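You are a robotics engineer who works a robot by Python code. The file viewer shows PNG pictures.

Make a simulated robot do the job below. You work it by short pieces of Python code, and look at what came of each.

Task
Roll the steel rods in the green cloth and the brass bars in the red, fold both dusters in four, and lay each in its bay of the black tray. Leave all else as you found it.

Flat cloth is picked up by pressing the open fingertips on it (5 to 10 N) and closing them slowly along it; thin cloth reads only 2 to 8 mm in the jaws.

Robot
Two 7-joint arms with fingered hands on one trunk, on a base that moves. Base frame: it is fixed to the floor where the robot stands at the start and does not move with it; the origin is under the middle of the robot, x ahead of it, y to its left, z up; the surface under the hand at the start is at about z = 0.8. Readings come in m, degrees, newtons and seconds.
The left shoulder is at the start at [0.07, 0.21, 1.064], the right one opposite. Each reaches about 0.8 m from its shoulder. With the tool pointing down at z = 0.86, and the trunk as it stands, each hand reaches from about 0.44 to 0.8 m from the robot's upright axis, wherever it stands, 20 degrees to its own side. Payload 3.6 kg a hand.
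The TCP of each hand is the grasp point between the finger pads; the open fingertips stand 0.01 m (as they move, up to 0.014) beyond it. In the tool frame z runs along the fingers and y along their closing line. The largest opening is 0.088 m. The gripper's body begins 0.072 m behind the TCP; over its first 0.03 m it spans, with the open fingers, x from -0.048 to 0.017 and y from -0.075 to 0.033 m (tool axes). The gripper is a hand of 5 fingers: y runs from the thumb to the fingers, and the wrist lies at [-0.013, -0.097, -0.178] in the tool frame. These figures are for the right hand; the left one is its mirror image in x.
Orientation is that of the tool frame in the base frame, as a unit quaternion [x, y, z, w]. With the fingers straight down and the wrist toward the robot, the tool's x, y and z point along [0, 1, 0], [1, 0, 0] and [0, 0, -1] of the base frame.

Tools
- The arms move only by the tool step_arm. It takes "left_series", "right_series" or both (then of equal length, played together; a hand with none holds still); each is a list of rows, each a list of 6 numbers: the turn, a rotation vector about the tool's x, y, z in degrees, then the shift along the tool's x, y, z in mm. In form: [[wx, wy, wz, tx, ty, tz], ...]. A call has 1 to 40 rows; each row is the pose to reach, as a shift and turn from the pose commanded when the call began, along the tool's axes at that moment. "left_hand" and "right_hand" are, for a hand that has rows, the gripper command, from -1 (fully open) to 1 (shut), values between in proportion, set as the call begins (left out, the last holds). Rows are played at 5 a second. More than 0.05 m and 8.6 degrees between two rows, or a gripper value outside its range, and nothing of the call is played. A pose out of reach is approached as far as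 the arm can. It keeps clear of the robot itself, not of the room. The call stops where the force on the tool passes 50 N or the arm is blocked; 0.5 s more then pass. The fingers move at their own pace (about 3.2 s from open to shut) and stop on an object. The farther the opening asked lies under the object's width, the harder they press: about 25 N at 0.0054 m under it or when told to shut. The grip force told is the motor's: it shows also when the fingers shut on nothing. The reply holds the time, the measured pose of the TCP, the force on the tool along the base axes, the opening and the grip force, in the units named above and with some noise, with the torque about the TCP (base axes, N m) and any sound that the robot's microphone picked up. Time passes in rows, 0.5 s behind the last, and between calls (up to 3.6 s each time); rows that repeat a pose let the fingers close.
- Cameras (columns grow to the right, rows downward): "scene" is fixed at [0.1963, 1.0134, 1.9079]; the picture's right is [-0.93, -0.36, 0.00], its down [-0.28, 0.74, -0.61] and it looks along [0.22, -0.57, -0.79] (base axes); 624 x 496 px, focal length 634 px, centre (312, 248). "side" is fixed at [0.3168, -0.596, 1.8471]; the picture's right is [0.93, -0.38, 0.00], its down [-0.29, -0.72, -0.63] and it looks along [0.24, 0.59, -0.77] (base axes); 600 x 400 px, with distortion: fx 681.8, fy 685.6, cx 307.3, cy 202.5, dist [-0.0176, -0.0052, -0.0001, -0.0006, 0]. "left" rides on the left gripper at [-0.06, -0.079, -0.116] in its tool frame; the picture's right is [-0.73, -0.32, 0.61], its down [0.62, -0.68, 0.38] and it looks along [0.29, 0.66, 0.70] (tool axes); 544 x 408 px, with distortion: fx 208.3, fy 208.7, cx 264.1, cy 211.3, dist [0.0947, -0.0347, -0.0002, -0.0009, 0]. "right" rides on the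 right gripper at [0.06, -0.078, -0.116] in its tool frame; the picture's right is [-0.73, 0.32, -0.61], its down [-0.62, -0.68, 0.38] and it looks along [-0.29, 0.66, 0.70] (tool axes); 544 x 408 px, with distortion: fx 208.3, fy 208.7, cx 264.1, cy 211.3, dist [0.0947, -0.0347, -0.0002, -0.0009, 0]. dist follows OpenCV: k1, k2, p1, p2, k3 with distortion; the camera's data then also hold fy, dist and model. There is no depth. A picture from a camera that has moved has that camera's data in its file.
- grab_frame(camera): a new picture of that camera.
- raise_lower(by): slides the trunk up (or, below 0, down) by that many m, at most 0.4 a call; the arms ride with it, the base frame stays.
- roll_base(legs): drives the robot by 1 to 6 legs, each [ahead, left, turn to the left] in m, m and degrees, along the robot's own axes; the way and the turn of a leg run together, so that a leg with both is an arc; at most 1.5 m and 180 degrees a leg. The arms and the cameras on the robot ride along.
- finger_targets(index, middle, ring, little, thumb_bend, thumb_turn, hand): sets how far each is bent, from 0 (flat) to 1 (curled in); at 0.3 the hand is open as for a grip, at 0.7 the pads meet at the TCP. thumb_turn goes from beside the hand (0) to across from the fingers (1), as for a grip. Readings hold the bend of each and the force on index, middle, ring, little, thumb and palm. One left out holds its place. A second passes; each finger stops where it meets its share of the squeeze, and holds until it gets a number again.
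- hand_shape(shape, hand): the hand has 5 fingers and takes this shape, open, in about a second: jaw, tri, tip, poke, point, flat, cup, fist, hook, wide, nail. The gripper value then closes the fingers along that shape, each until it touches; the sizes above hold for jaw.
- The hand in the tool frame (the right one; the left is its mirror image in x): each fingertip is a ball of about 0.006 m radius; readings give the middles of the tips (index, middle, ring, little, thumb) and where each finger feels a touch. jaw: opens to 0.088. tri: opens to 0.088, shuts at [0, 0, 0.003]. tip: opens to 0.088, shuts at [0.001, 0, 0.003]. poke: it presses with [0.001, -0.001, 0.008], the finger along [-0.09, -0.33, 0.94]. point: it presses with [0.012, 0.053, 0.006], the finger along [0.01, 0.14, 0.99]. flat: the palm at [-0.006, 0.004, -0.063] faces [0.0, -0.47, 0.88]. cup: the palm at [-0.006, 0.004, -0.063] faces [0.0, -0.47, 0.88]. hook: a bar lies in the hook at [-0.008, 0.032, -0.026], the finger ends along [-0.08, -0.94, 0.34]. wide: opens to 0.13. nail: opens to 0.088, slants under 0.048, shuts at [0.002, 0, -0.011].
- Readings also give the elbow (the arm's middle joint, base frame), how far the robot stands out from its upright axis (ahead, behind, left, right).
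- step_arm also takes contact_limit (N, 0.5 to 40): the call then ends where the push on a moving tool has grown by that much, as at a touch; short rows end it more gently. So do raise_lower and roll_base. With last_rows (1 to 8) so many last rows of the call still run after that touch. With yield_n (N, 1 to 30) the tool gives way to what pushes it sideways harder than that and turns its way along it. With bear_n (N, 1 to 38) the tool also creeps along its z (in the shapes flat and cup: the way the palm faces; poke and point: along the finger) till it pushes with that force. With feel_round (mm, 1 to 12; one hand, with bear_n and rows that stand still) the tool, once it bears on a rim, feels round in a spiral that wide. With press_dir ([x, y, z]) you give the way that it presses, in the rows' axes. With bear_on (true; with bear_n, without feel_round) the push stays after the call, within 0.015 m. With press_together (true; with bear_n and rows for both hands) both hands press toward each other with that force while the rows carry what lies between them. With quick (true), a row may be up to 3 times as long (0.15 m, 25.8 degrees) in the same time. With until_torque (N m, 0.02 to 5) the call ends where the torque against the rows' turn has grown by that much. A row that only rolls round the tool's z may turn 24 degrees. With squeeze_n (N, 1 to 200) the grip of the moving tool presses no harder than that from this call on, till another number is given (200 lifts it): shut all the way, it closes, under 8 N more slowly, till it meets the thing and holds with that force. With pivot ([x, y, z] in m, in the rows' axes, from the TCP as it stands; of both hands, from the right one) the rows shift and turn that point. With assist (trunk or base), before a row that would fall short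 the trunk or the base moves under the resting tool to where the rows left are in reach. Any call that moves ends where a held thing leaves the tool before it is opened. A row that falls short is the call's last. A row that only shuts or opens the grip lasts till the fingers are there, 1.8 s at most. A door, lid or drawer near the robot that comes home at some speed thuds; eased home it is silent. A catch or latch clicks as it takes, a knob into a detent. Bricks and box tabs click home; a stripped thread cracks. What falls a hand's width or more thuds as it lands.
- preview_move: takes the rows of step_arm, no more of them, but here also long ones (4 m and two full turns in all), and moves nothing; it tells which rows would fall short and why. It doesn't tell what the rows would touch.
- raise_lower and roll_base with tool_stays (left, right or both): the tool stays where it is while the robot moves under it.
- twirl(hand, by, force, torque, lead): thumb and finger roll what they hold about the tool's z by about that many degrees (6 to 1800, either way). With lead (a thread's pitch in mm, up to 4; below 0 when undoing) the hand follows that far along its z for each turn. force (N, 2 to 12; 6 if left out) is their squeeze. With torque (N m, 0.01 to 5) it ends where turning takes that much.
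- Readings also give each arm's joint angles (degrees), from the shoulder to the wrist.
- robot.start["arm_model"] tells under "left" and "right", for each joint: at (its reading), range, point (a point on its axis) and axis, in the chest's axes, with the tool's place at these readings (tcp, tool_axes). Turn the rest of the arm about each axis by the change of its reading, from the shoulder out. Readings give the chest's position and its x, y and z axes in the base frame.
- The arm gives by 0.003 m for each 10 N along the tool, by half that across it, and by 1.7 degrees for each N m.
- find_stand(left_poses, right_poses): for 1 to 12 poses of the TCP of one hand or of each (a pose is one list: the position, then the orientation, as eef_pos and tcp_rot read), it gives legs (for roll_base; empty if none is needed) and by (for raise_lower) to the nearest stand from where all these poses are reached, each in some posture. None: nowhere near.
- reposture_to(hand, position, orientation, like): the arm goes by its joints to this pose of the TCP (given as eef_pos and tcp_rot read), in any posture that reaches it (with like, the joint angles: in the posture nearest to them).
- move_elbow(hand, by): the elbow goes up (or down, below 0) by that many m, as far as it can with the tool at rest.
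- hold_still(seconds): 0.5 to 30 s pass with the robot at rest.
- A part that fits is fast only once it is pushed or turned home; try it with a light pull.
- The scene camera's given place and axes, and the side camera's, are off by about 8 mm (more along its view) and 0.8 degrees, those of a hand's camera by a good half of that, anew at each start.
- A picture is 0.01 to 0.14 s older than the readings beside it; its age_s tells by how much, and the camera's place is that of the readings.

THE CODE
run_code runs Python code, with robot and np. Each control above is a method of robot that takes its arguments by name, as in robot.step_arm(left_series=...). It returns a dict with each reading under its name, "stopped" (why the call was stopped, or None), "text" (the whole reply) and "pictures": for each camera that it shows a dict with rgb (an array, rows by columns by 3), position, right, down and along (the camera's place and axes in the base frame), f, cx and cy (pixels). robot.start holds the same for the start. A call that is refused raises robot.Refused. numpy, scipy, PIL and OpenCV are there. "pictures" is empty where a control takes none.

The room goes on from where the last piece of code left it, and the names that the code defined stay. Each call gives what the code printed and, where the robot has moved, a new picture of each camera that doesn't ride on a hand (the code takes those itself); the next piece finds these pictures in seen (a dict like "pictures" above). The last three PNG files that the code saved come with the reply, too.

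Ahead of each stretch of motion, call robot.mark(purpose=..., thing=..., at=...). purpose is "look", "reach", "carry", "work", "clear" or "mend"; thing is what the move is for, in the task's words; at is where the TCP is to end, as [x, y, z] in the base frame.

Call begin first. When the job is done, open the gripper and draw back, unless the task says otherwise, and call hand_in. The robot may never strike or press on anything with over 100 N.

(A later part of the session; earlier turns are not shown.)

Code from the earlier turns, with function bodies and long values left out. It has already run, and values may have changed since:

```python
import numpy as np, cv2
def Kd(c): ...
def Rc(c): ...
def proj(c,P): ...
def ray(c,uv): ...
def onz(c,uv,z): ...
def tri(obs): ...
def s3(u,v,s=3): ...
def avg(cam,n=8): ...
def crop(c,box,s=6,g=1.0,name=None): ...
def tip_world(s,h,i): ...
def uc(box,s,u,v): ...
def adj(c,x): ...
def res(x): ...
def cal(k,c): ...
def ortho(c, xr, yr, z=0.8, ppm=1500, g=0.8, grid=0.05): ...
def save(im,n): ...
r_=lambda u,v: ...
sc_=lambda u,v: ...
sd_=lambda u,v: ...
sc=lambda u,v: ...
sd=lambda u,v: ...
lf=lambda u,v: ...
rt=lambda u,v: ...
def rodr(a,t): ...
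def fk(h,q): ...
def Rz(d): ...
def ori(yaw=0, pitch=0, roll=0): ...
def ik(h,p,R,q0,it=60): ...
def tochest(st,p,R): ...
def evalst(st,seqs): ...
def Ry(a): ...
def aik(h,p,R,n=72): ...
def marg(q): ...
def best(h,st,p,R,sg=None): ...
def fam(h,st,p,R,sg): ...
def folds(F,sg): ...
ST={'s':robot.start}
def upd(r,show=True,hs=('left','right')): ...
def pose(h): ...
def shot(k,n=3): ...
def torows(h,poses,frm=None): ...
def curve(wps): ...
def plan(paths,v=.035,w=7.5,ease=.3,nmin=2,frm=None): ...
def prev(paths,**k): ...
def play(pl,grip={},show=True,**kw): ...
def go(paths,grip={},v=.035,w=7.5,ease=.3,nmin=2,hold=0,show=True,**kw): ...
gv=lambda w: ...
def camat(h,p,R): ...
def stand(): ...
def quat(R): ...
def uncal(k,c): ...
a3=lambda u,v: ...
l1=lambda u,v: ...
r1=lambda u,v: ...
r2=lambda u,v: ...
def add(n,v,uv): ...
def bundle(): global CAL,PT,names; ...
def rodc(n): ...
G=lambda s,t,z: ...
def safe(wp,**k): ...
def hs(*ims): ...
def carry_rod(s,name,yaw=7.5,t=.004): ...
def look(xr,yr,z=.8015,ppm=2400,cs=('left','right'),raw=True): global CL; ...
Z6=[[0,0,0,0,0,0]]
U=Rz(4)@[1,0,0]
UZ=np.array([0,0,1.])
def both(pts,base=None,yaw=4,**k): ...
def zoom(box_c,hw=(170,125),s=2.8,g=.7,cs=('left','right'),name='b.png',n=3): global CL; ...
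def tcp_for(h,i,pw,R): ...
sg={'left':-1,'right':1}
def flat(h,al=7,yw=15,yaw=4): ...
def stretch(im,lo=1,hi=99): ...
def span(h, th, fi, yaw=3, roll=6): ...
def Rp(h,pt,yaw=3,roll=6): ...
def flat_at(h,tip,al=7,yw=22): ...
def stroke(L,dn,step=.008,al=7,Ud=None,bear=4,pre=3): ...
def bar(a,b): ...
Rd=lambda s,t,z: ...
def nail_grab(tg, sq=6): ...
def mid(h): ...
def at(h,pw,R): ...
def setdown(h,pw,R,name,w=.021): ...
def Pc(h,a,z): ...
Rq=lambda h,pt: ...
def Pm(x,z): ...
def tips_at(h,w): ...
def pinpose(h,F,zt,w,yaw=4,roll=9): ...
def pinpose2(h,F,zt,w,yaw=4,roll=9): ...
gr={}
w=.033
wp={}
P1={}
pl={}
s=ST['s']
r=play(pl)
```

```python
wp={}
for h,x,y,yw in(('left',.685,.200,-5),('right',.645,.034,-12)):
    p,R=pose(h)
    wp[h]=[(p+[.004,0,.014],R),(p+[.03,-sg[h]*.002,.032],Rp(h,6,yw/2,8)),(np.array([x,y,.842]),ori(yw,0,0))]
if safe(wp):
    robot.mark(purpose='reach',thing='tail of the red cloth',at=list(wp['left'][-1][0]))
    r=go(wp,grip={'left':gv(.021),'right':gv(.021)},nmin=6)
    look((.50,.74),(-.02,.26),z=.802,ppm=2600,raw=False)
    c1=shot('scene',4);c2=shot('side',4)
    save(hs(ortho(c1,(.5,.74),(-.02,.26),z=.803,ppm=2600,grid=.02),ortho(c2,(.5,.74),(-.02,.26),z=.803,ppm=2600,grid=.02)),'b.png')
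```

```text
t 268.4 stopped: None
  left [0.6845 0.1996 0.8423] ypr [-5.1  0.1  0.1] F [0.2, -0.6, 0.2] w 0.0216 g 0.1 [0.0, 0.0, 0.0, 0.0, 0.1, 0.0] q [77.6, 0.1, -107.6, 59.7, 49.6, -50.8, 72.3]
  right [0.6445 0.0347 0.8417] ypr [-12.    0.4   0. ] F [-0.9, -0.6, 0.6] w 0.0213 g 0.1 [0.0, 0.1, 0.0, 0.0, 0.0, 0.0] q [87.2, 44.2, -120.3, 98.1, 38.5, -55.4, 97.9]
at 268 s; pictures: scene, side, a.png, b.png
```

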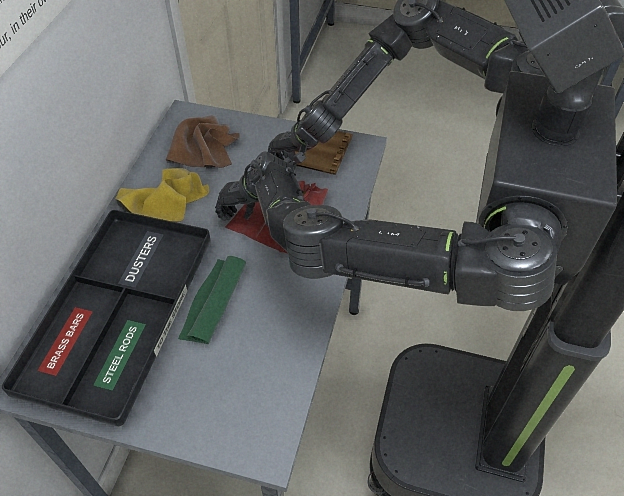

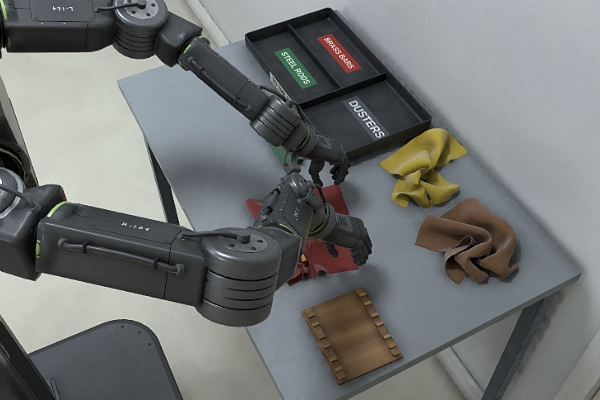

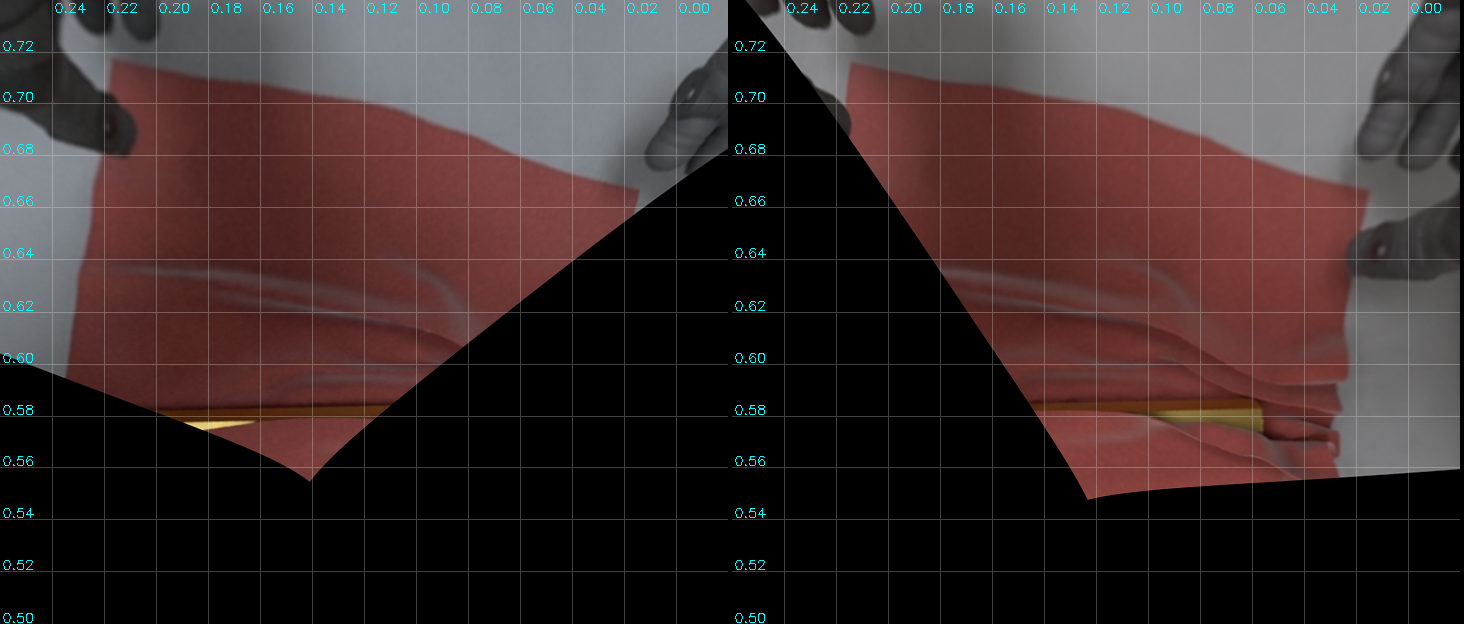

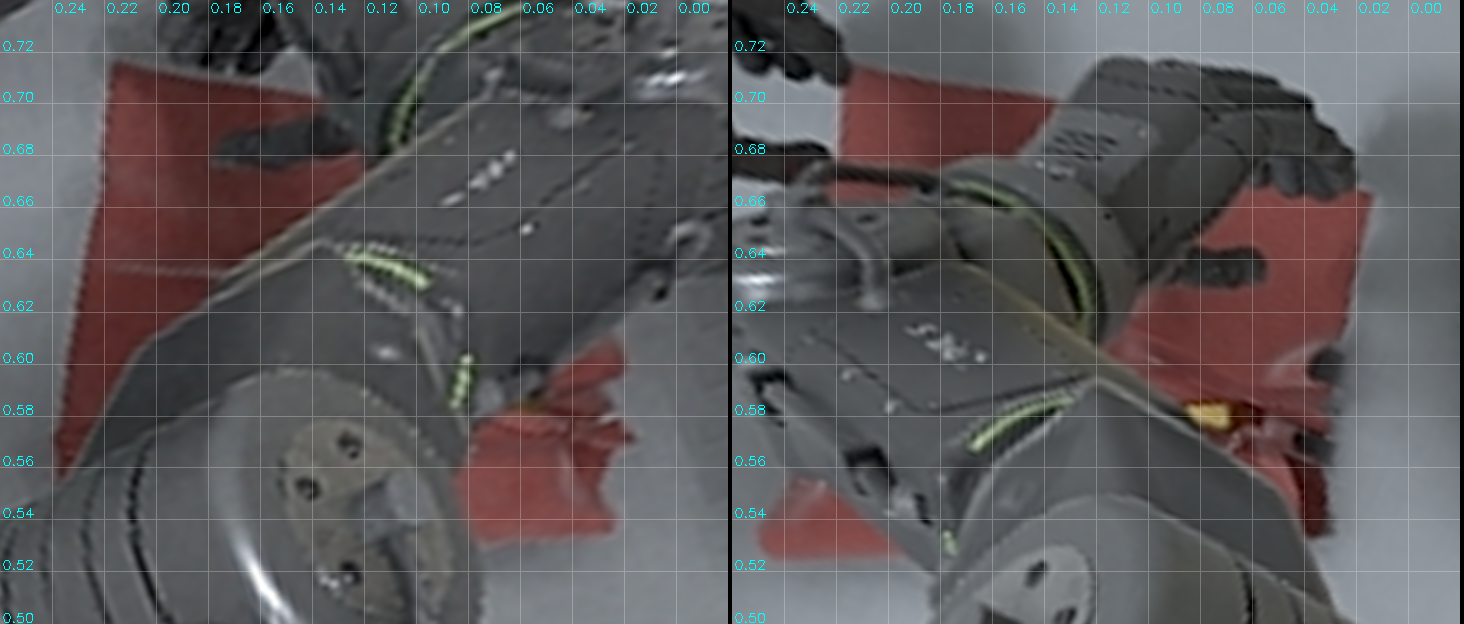

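```python
wp={'left':[(np.array([.691,.199,.8125]),ori(-6,0,0))],'right':[(np.array([.649,.037,.8125]),ori(-11,0,0))]}
if safe(wp):
    robot.mark(purpose='reach',thing='tail of the red cloth',at=list(wp['left'][-1][0]))
    r=go(wp,nmin=4,show=False)
    r=upd(robot.step_arm(left_series=[Z6[0] if isinstance(Z6[0],list) else Z6]*3,right_series=[Z6[0] if isinstance(Z6[0],list) else Z6]*3,bear_n=6))
    rows=[[0,0,0,0,-7*min(1,(i+1)/7),0] for i in range(9)]
    r=upd(robot.step_arm(left_series=rows,right_series=rows,left_hand=1,right_hand=1,bear_n=6,squeeze_n=7))
    for h in('left','right'): print(h,[tip_world(r,h,i).round(4).tolist() for i in range(5)])
    zoom(np.array([.66,.12,.81]),hw=(200,150),s=2.4,g=.7,n=3)
```

```text
t 271.0 stopped: None
  left [0.6914 0.1983 0.8098] ypr [-6.  -0.2 -0.2] F [0.7, 0.6, 7.1] w 0.0218 g 0.0 [0.1, 0.0, 0.0, 0.0, 0.7, 0.1] q [71.7, -2.8, -104.6, 50.4, 47.1, -46.4, 67.1]
  right [0.6488 0.0362 0.8099] ypr [-11.2  -0.2  -0.5] F [-0.4, -0.7, 7.5] w 0.0227 g 0.1 [0.0, 0.1, 0.0, 0.0, 1.0, 0.1] q [82.6, 41.5, -119.9, 92.8, 35.0, -52.8, 99.0]
t 273.0 stopped: None
  left [0.6844 0.199  0.8108] ypr [-6.  -0.1 -0.2] F [0.3, 0.2, 6.5] w 0.0 g 7.2 [0.0, 0.0, 0.0, 0.1, 0.0, 0.0] q [72.0, -1.3, -104.8, 54.0, 45.7, -47.8, 69.2]
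  right [0.6428 0.0382 0.8112] ypr [-11.   -0.5  -0.4] F [1.2, 0.5, 5.8] w 0.0 g 7.1 [0.0, 0.0, 0.0, 0.0, 0.0, 0.0] q [82.5, 42.2, -119.7, 94.8, 33.7, -53.9, 100.0]
left [[0.6876, 0.1942, 0.806], [0.6861, 0.2078, 0.8068], [0.6843, 0.2219, 0.8105], [0.6881, 0.2352, 0.8204], [0.6787, 0.1998, 0.8063]]
right [[0.6461, 0.0428, 0.8088], [0.6444, 0.0287, 0.8075], [0.6376, 0.0154, 0.8113], [0.6358, 0.0028, 0.8217], [0.6369, 0.0381, 0.8079]]
left box 144 37 s 2.4
right box 0 23 s 2.4
at 273 s; pictures: scene, side, b.png
```

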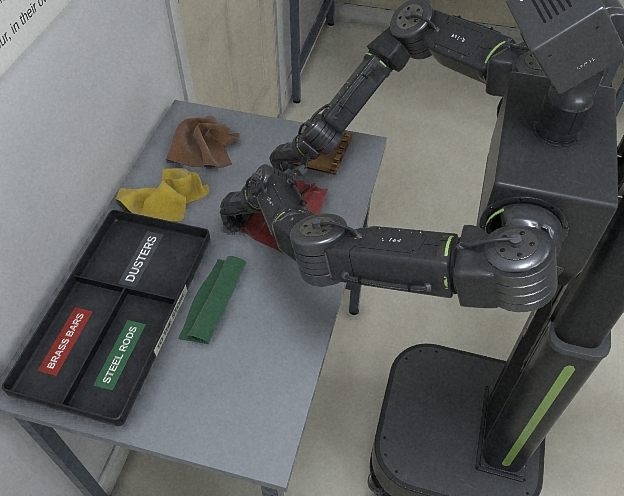

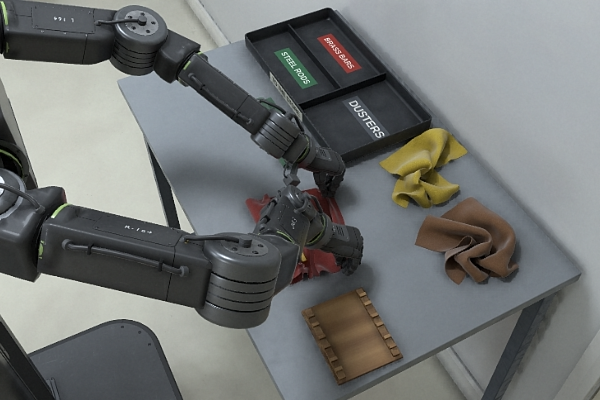

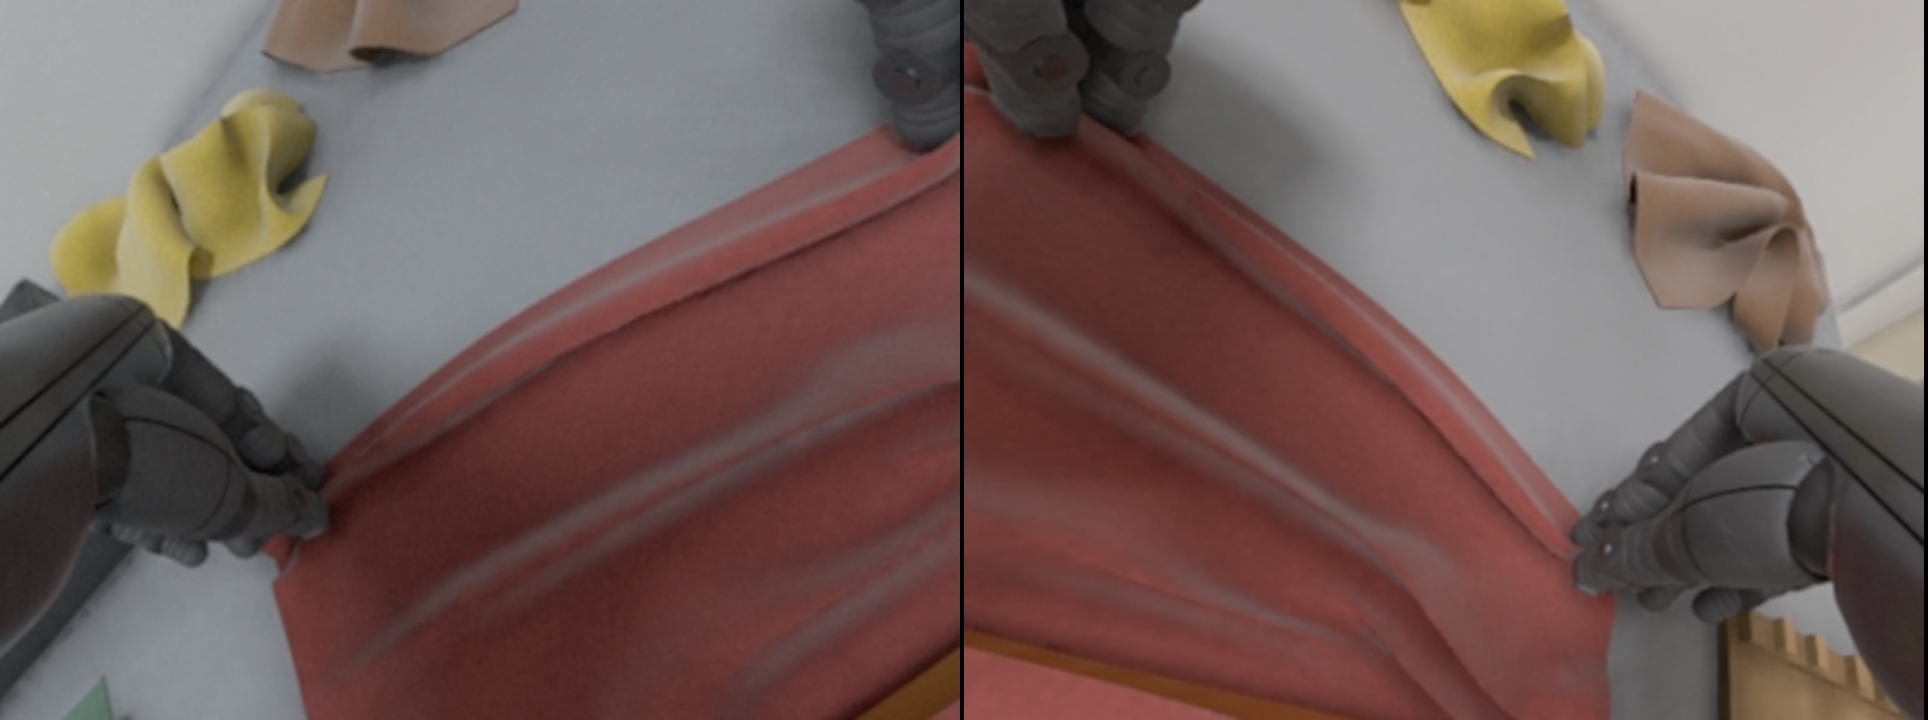

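```python
wp={'left':[(np.array([.686,.203,.822]),ori(-5,0,0)),(np.array([.686,.2175,.836]),ori(0,0,0))],
    'right':[(np.array([.650,.040,.822]),ori(-9,0,0)),(np.array([.688,.050,.836]),ori(0,0,0))]}
if safe(wp):
    robot.mark(purpose='work',thing='wind the red cloth round the brass bars',at=list(wp['left'][-1][0]))
    r=go(wp,grip={'left':1,'right':1},v=.012,squeeze_n=11)
    look((.50,.74),(-.02,.26),z=.808,ppm=2600,raw=True)
```

```text
t 274.7 stopped: None
  left [0.686  0.2168 0.8335] ypr [-0.2  0.   0.3] F [-0.1, -3.6, -0.7] w 0.0 g 11.4 [0.0, 0.0, 0.0, 0.1, 0.0, 0.1] q [74.5, 1.9, -103.3, 60.1, 44.6, -54.8, 74.8]
  right [0.6872 0.0504 0.8331] ypr [0.1 0.5 0.5] F [-1.0, 2.9, -0.7] w 0.0 g 11.2 [0.0, 0.0, 0.0, 0.0, 0.1, 0.0] q [85.9, 39.6, -119.6, 85.6, 44.7, -41.7, 81.6]
at 275 s; pictures: scene, side, a.png, b.png
```

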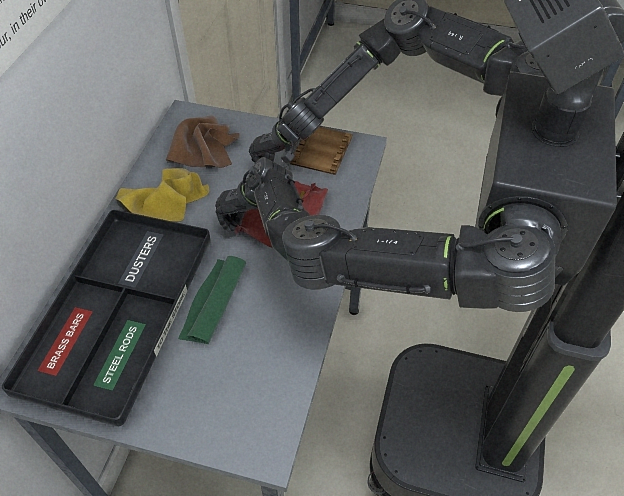

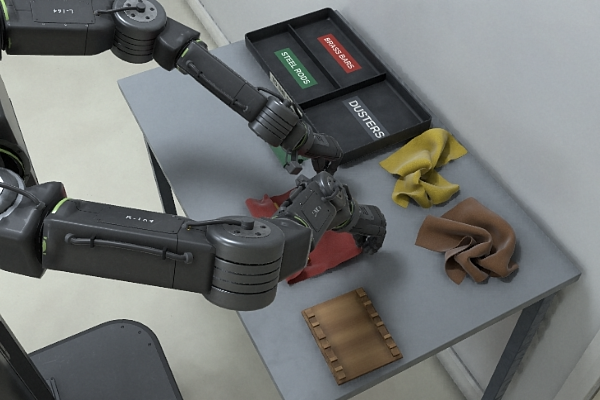

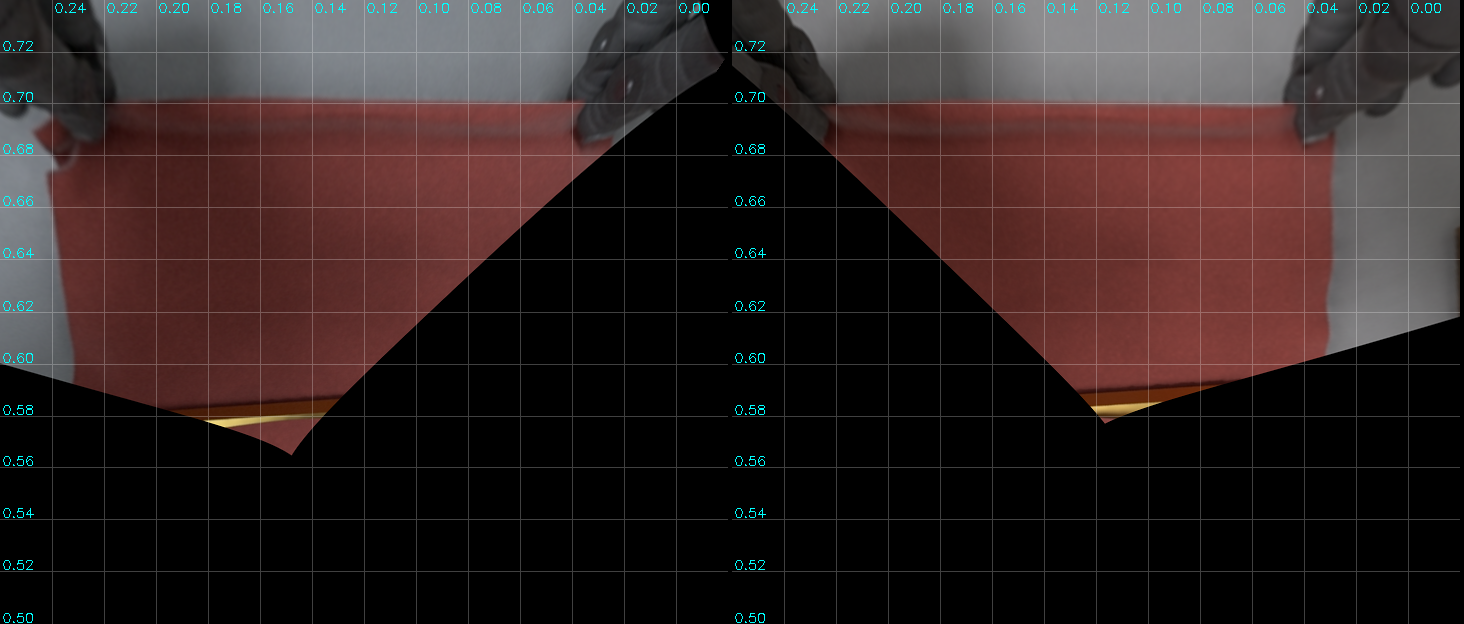

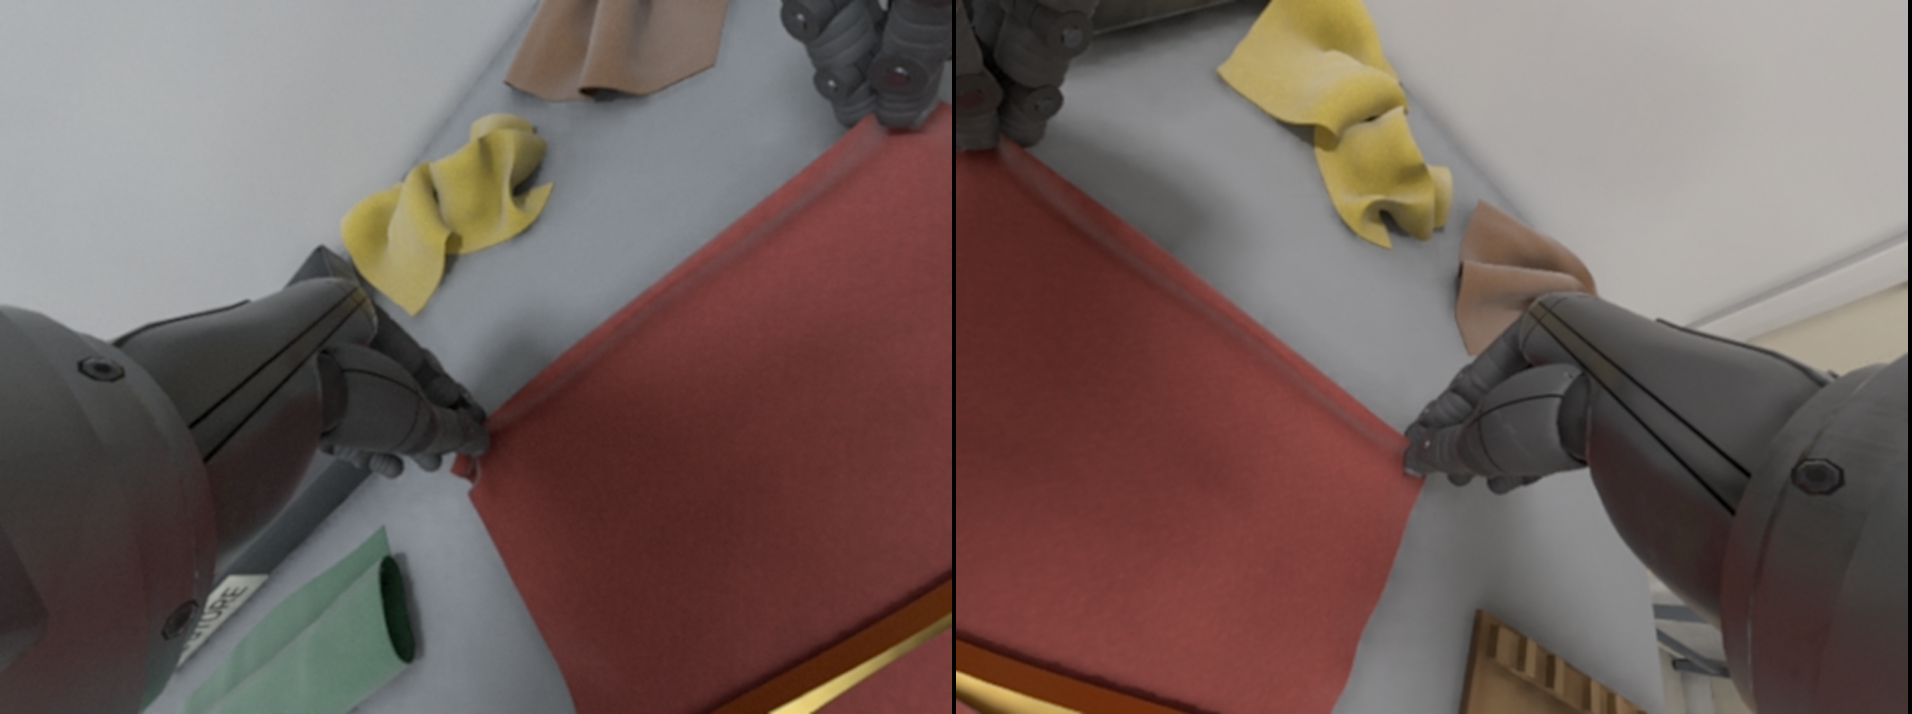

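```python
path=[(.655,.880),(.585,.909),(.540,.898),(.511,.868),(.502,.836)]
wp={h:[(np.array([x,y,z]),ori(0,0,0)) for x,z in path] for h,y in(('left',.2165),('right',.052))}
if safe(wp,v=.02):
    robot.mark(purpose='work',thing='wind the red cloth round the brass bars',at=list(wp['left'][-1][0]))
    r=go(wp,v=.02)
    look((.46,.70),(-.02,.28),z=.815,ppm=2400,raw=True)
```

```text
t 278.8 stopped: None
  left [0.5014 0.2171 0.836 ] ypr [-0.2 -0.1 -0.2] F [0.2, -1.3, 0.5] w 0.0 g 11.3 [0.1, 0.0, 0.1, 0.1, 0.0, 0.0] q [82.8, 10.1, -119.2, 107.9, 34.0, -74.6, 113.4]
  right [0.5025 0.051  0.8355] ypr [-0.3 -0.3  0. ] F [0.0, 0.1, 0.8] w 0.0 g 10.9 [0.0, 0.0, 0.0, 0.0, 0.0, 0.1] q [83.6, 55.8, -125.1, 127.7, 17.8, -65.4, 104.9]
at 279 s; pictures: scene, side, a.png, b.png
```

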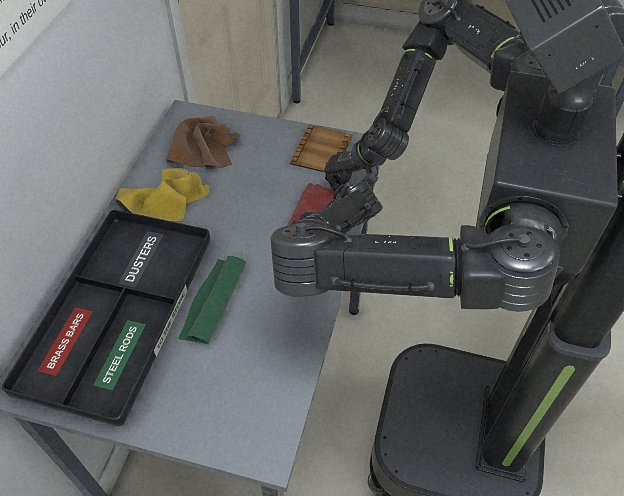

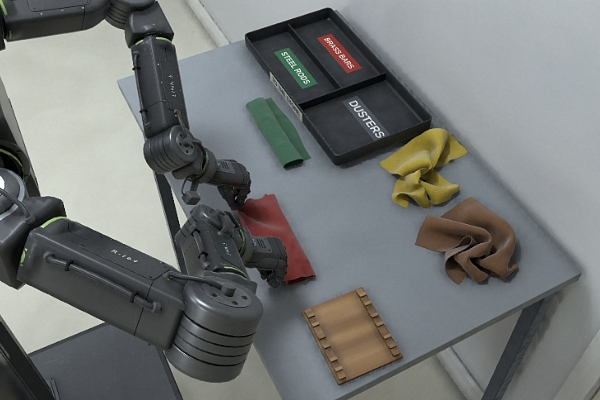

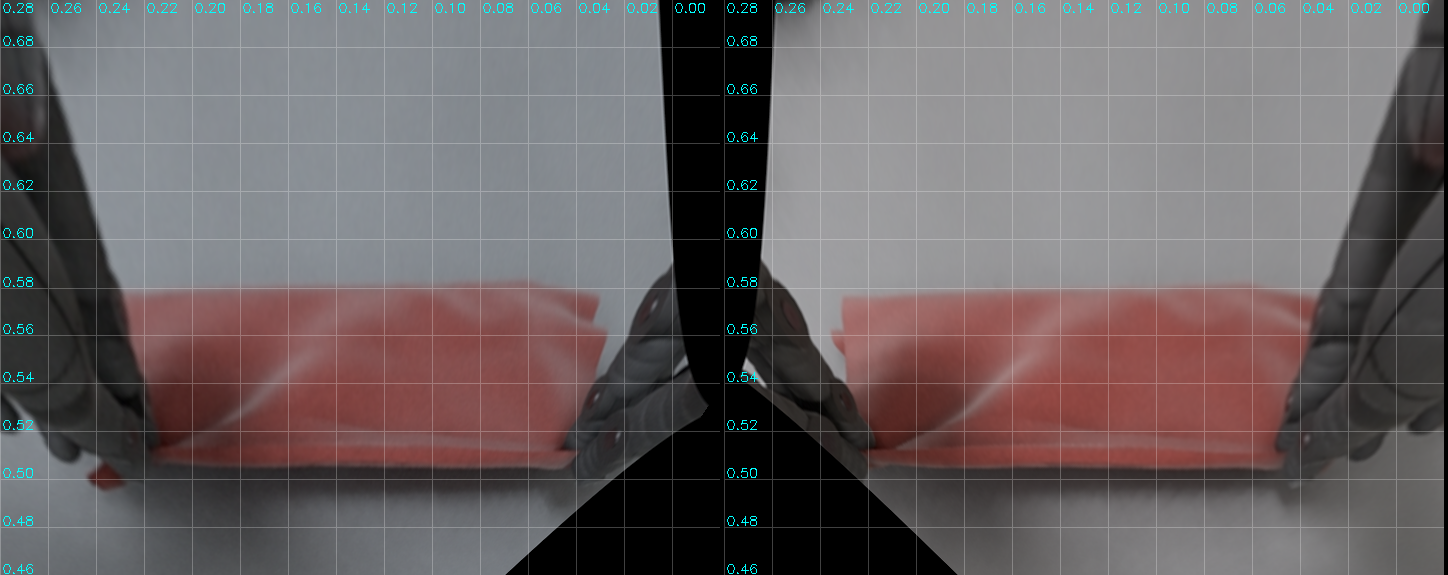

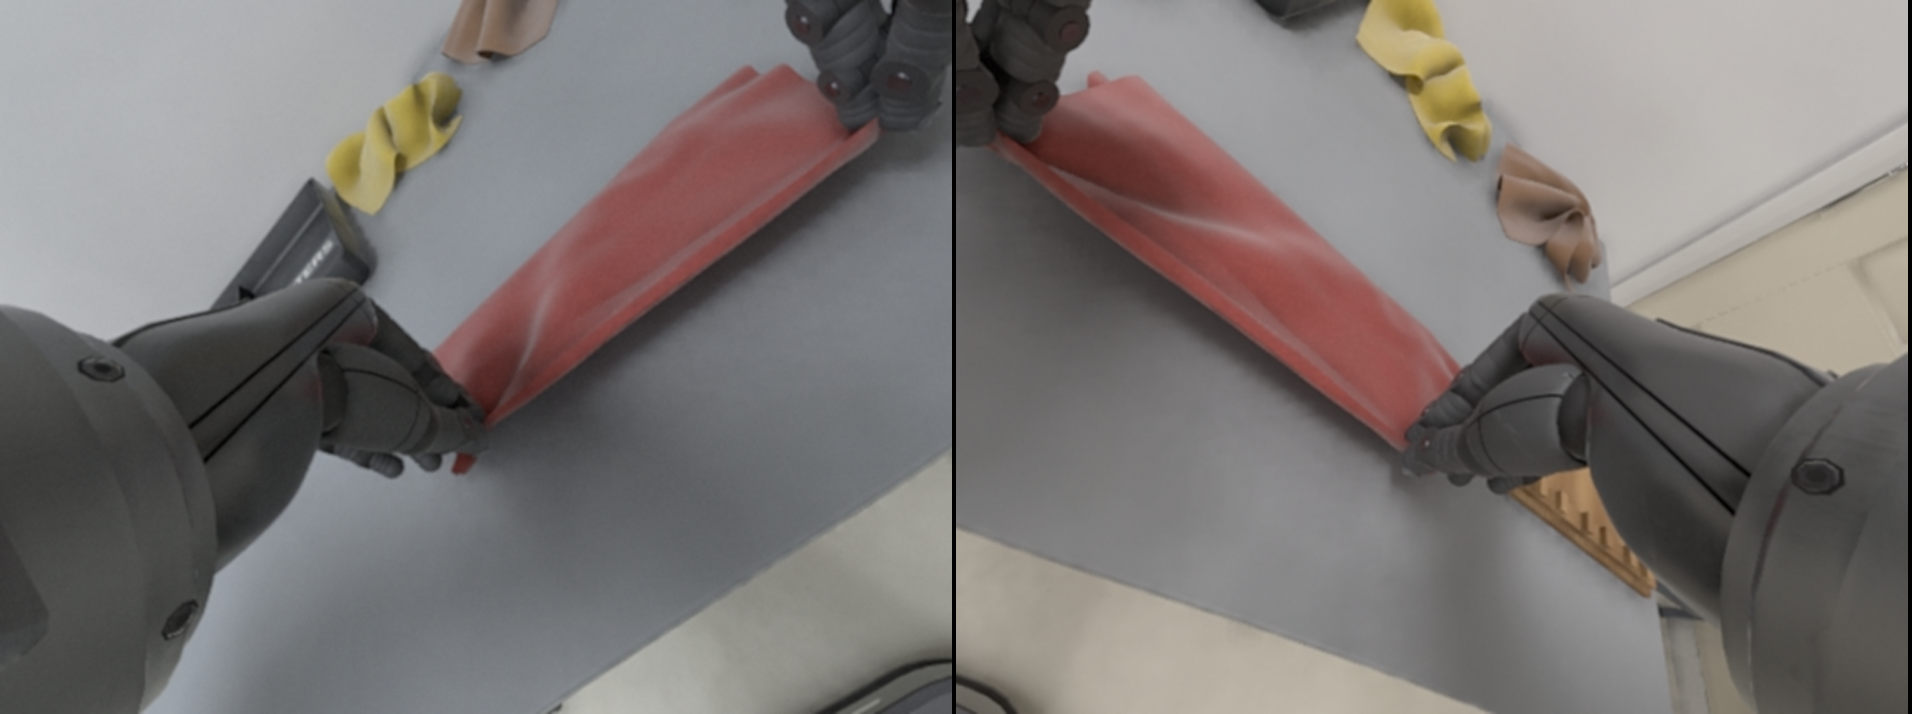

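```python
path=[(.499,.824),(.490,.8145),(.474,.8140),(.458,.8155),(.452,.835),(.465,.875)]
wp={h:[(np.array([x,y,z]),ori(0,pt,0)) for (x,z),pt in zip(path,(2,5,8,10,10,10))] for h,y in(('left',.2165),('right',.052))}
if safe(wp,v=.012):
    robot.mark(purpose='clear',thing='red roll',at=list(wp['left'][-1][0]))
    r=go(wp,grip={'left':gv(.021),'right':gv(.021)},v=.012)
    look((.42,.66),(-.02,.28),z=.808,ppm=2400,raw=True)
```

```text
t 283.2 stopped: None
  left [0.4655 0.2167 0.875 ] ypr [0.2 9.9 0. ] F [-0.6, -0.2, -1.1] w 0.0207 g 0.1 [0.0, 0.0, 0.0, 0.1, 0.0, 0.0] q [90.5, 10.8, -116.6, 113.9, 51.1, -73.4, 111.2]
  right [0.4645 0.052  0.8745] ypr [ 0.2 10.1 -0.3] F [-0.6, 0.6, -1.1] w 0.0235 g 0.1 [0.0, 0.1, 0.0, 0.0, 0.0, 0.0] q [89.1, 60.2, -121.0, 134.9, 36.9, -68.3, 94.5]
at 283 s; pictures: scene, side, a.png, b.png
```

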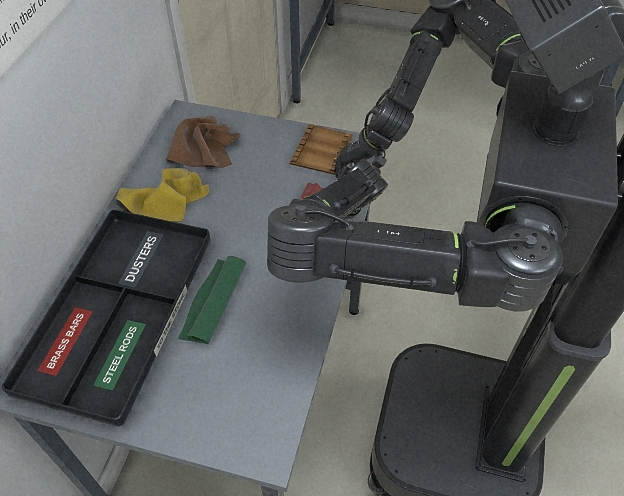

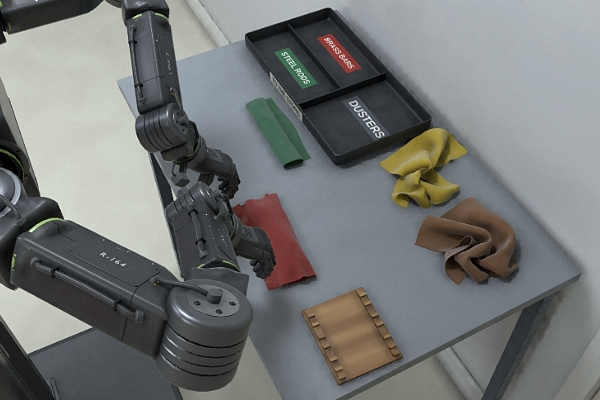

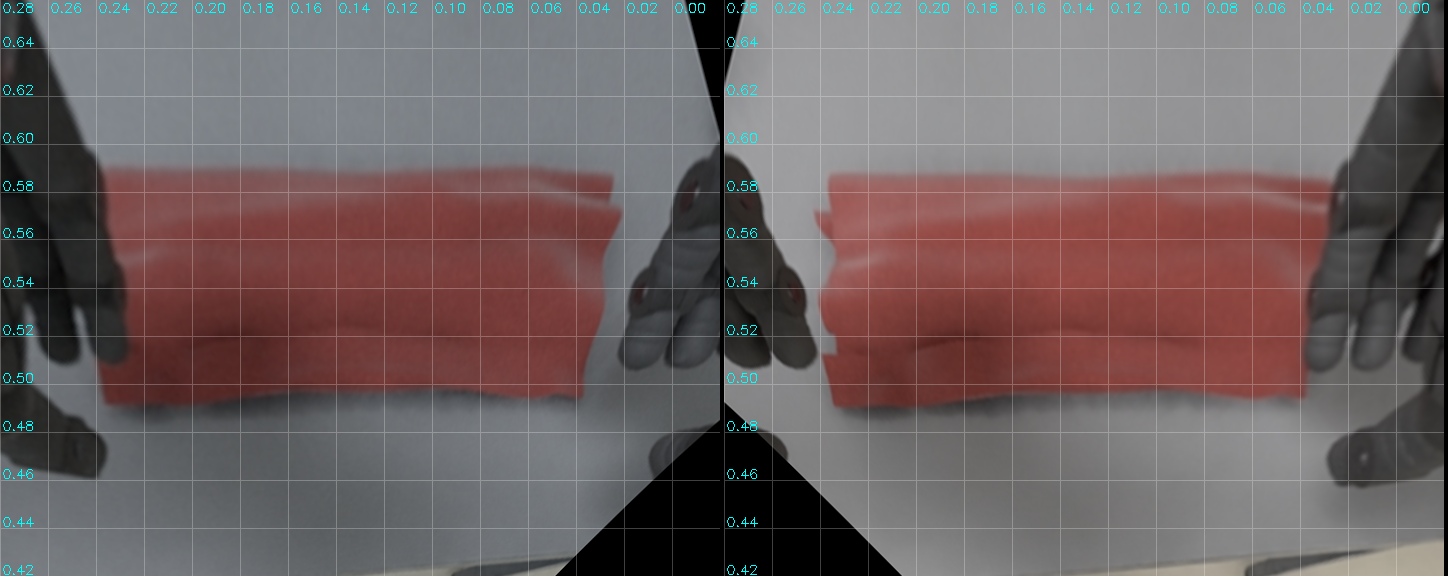

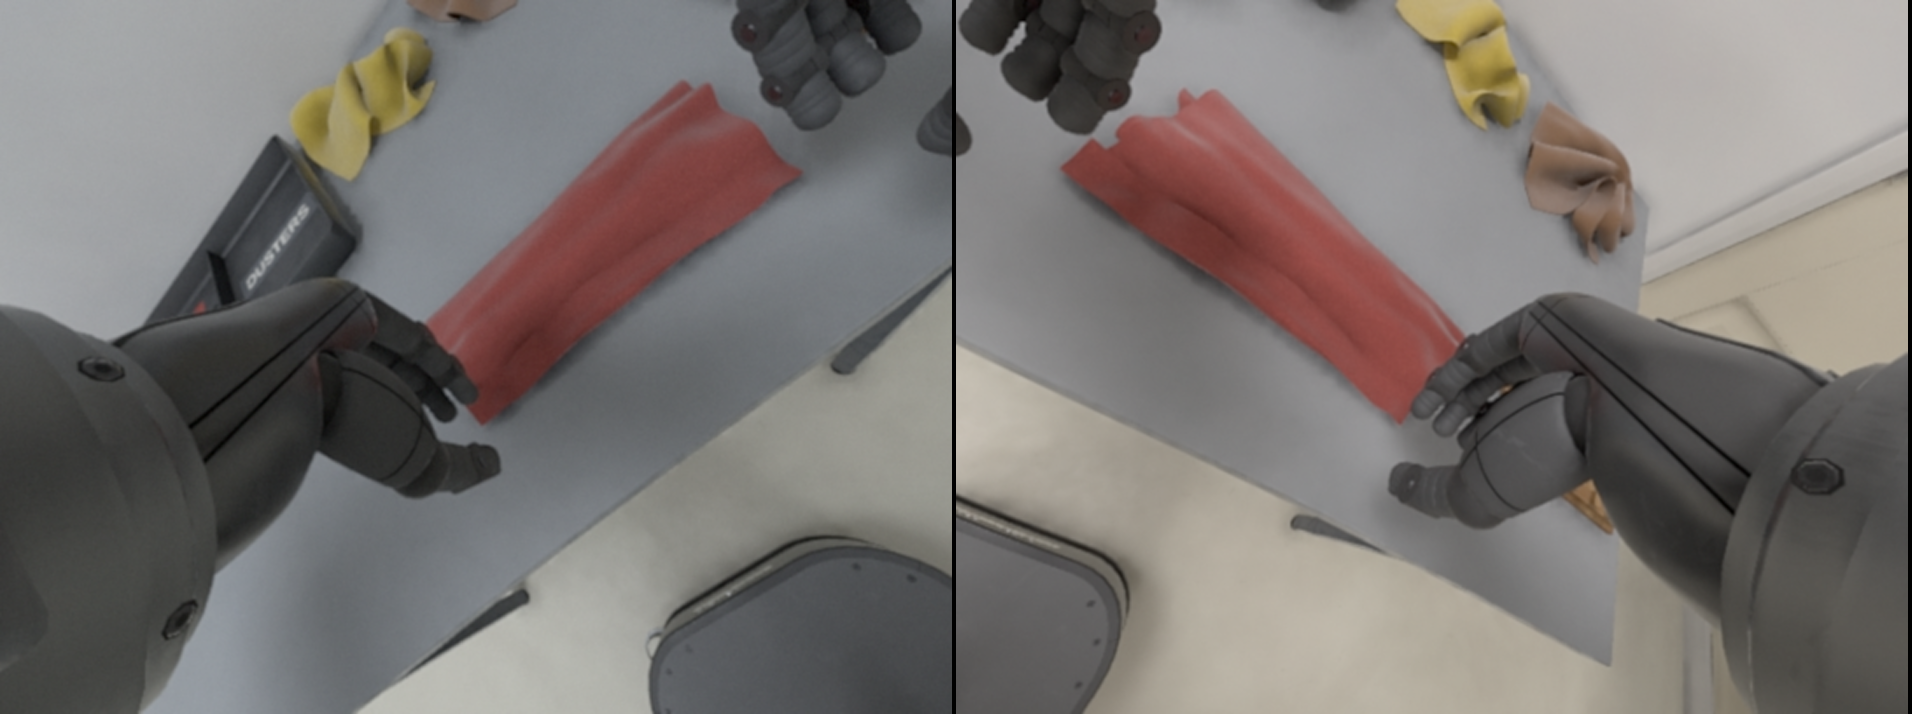

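```python
c1=shot('scene',12);c2=shot('side',12)
m=proj(c2,np.array([.89,.07,.81]))[0].astype(int);m1=proj(c1,np.array([.89,.07,.81]))[0].astype(int)
print(m,m1)
save(crop(c2,(m[0]-90,m[1]-90,m[0]+90,m[1]+90),6,.8),'a.png')
save(crop(c1,(m1[0]-80,m1[1]-70,m1[0]+80,m1[1]+65),8,.8),'b.png')
```

```text
[450 206] [185 163]
at 283 s; pictures: a.png, b.png
```

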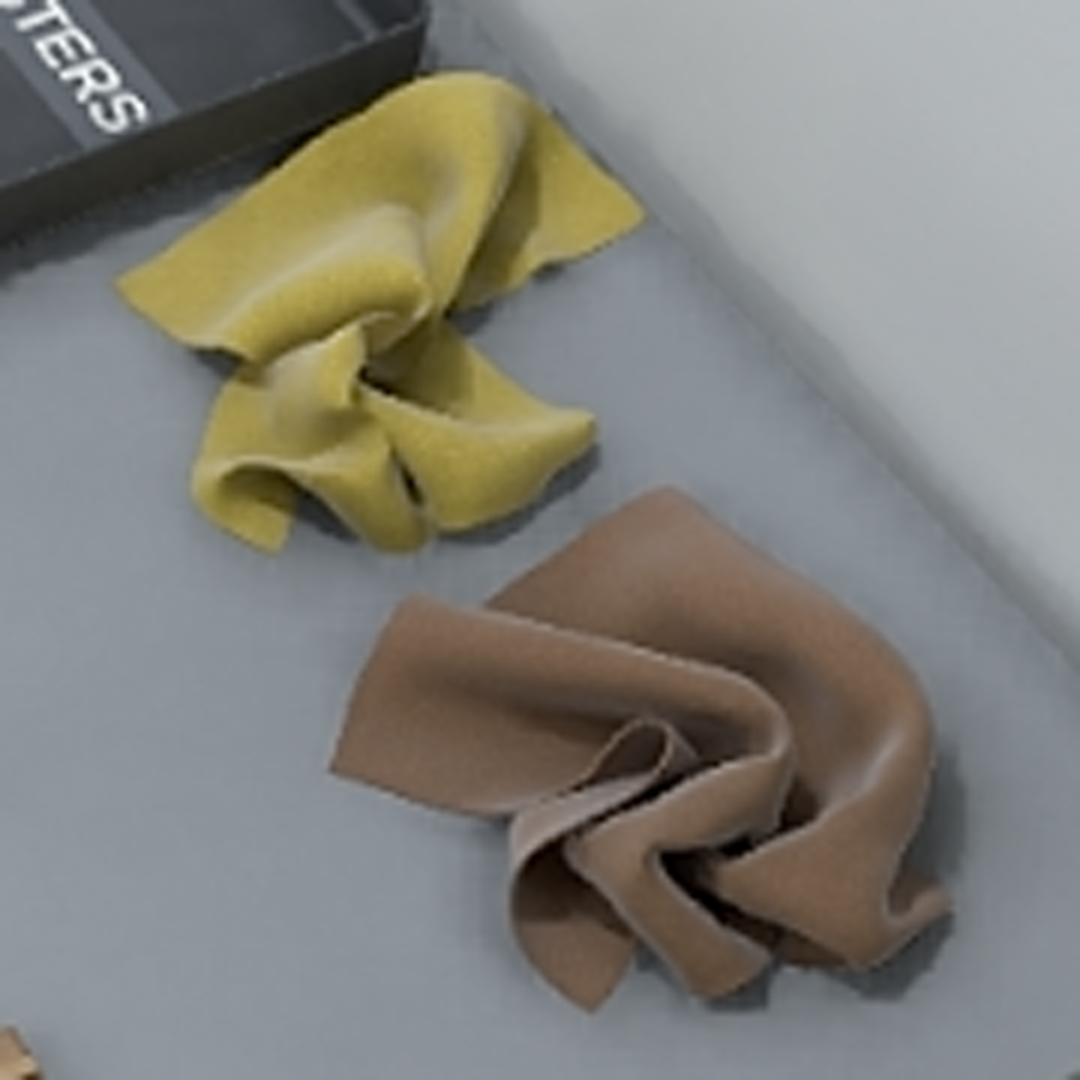

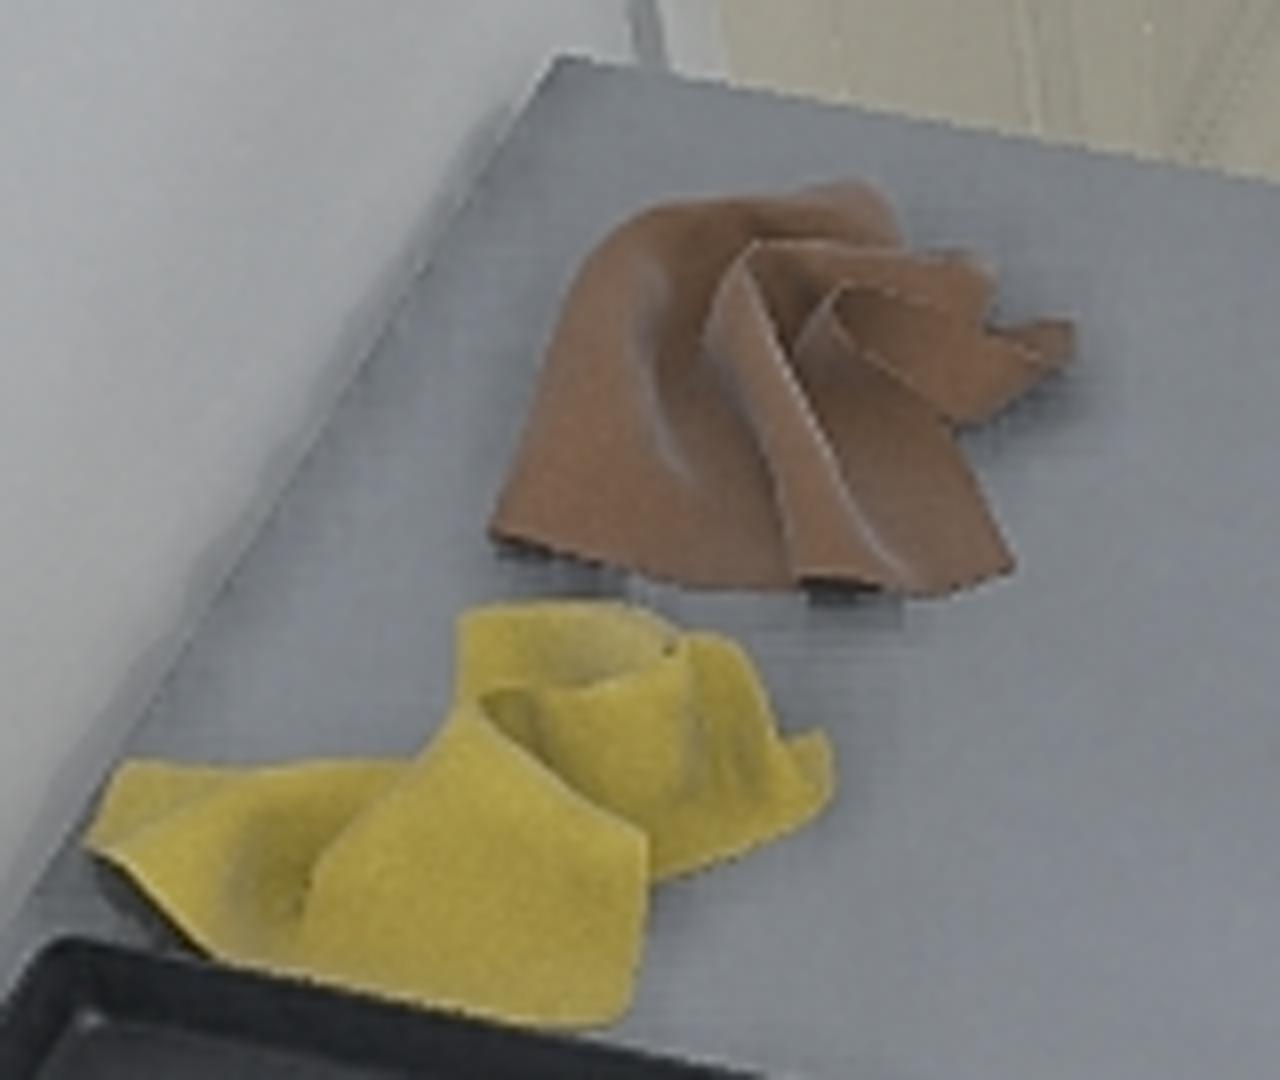

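```python
S_=lambda p:np.array([360+(p[0]+.5)/6-.5,116+(p[1]+.5)/6-.5]);C_=lambda p:np.array([105+(p[0]+.5)/8-.5,93+(p[1]+.5)/8-.5])
for n,a,b in[('yA',(118,285),(632,1020)),('yB',(647,215),(120,762)),('yC',(597,418),(460,612)),('yD',(277,553),(825,732)),('bA',(330,770),(1017,570)),('bB',(670,485),(488,535)),('bC',(952,905),(860,180)),('bD',(590,1014),(1077,322))]:
    try: print(n,tri(c2,S_(a),c1,C_(b)),onz(c2,S_(a),.802),onz(c1,C_(b),.802))
    except Exception as e: print(e);break
cl=shot('left');cr=shot('right')
print(onz(cl,np.array([840,370])/1.75,0),onz(cl,np.array([522,597])/1.75,0),onz(cr,np.array([1297-956,523])/1.75,0))
print(ST['s']['text'][-900:])
```

```text
tri() takes 1 positional argument but 4 were given
[[ 0.4851 -0.1627  0.    ]] [[0.41  0.691 0.   ]] [[ 0.4849 -0.1716  0.    ]]
 [0.703, 0.706, -0.064, -0.06]
right_wrist_force: [-0.6, 0.6, -1.1]
right_ft_torque: [-0.06, -0.13, -0.02]
right_width: 0.0235
right_finger_force: 0.1
right_shape: jaw
right_bend: [0.6, 0.6, 0.6, 0.61, 0.59, 1.0]
right_finger forces: [0.0, 0.1, 0.0, 0.0, 0.0, 0.0]
right_fingertips: [[0.0049, 0.0175, 0.0026], [-0.0094, 0.0174, 0.0026], [-0.0226, 0.017, 0.0008], [-0.0353, 0.0178, -0.0093], [0.0002, -0.018, 0.0026]]
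right_joint angles: [89.1, 60.2, -121.0, 134.9, 36.9, -68.3, 94.5]
right_elbow: [0.342, -0.221, 1.186]
left joints allow a turn about the tool's z of: [60.0, -80.0]
right joints allow a turn about the tool's z of: [100.0, -50.0]
trunk travel left (down, up): [-0.739, 0.201]
robot x, y, heading: [0.0661, 0.2215, 4.4]
stands out: [0.45, 0.27, 0.31, 0.54]
chest position: [0.0662, 0.2216, 1.2032]
chest axes: [[0.997, 0.0775, -0.0026], [-0.0775, 0.997, 0.001], [0.0027, -0.0008, 1.0]]
at 283 s; pictures: none, as the robot has not moved
```

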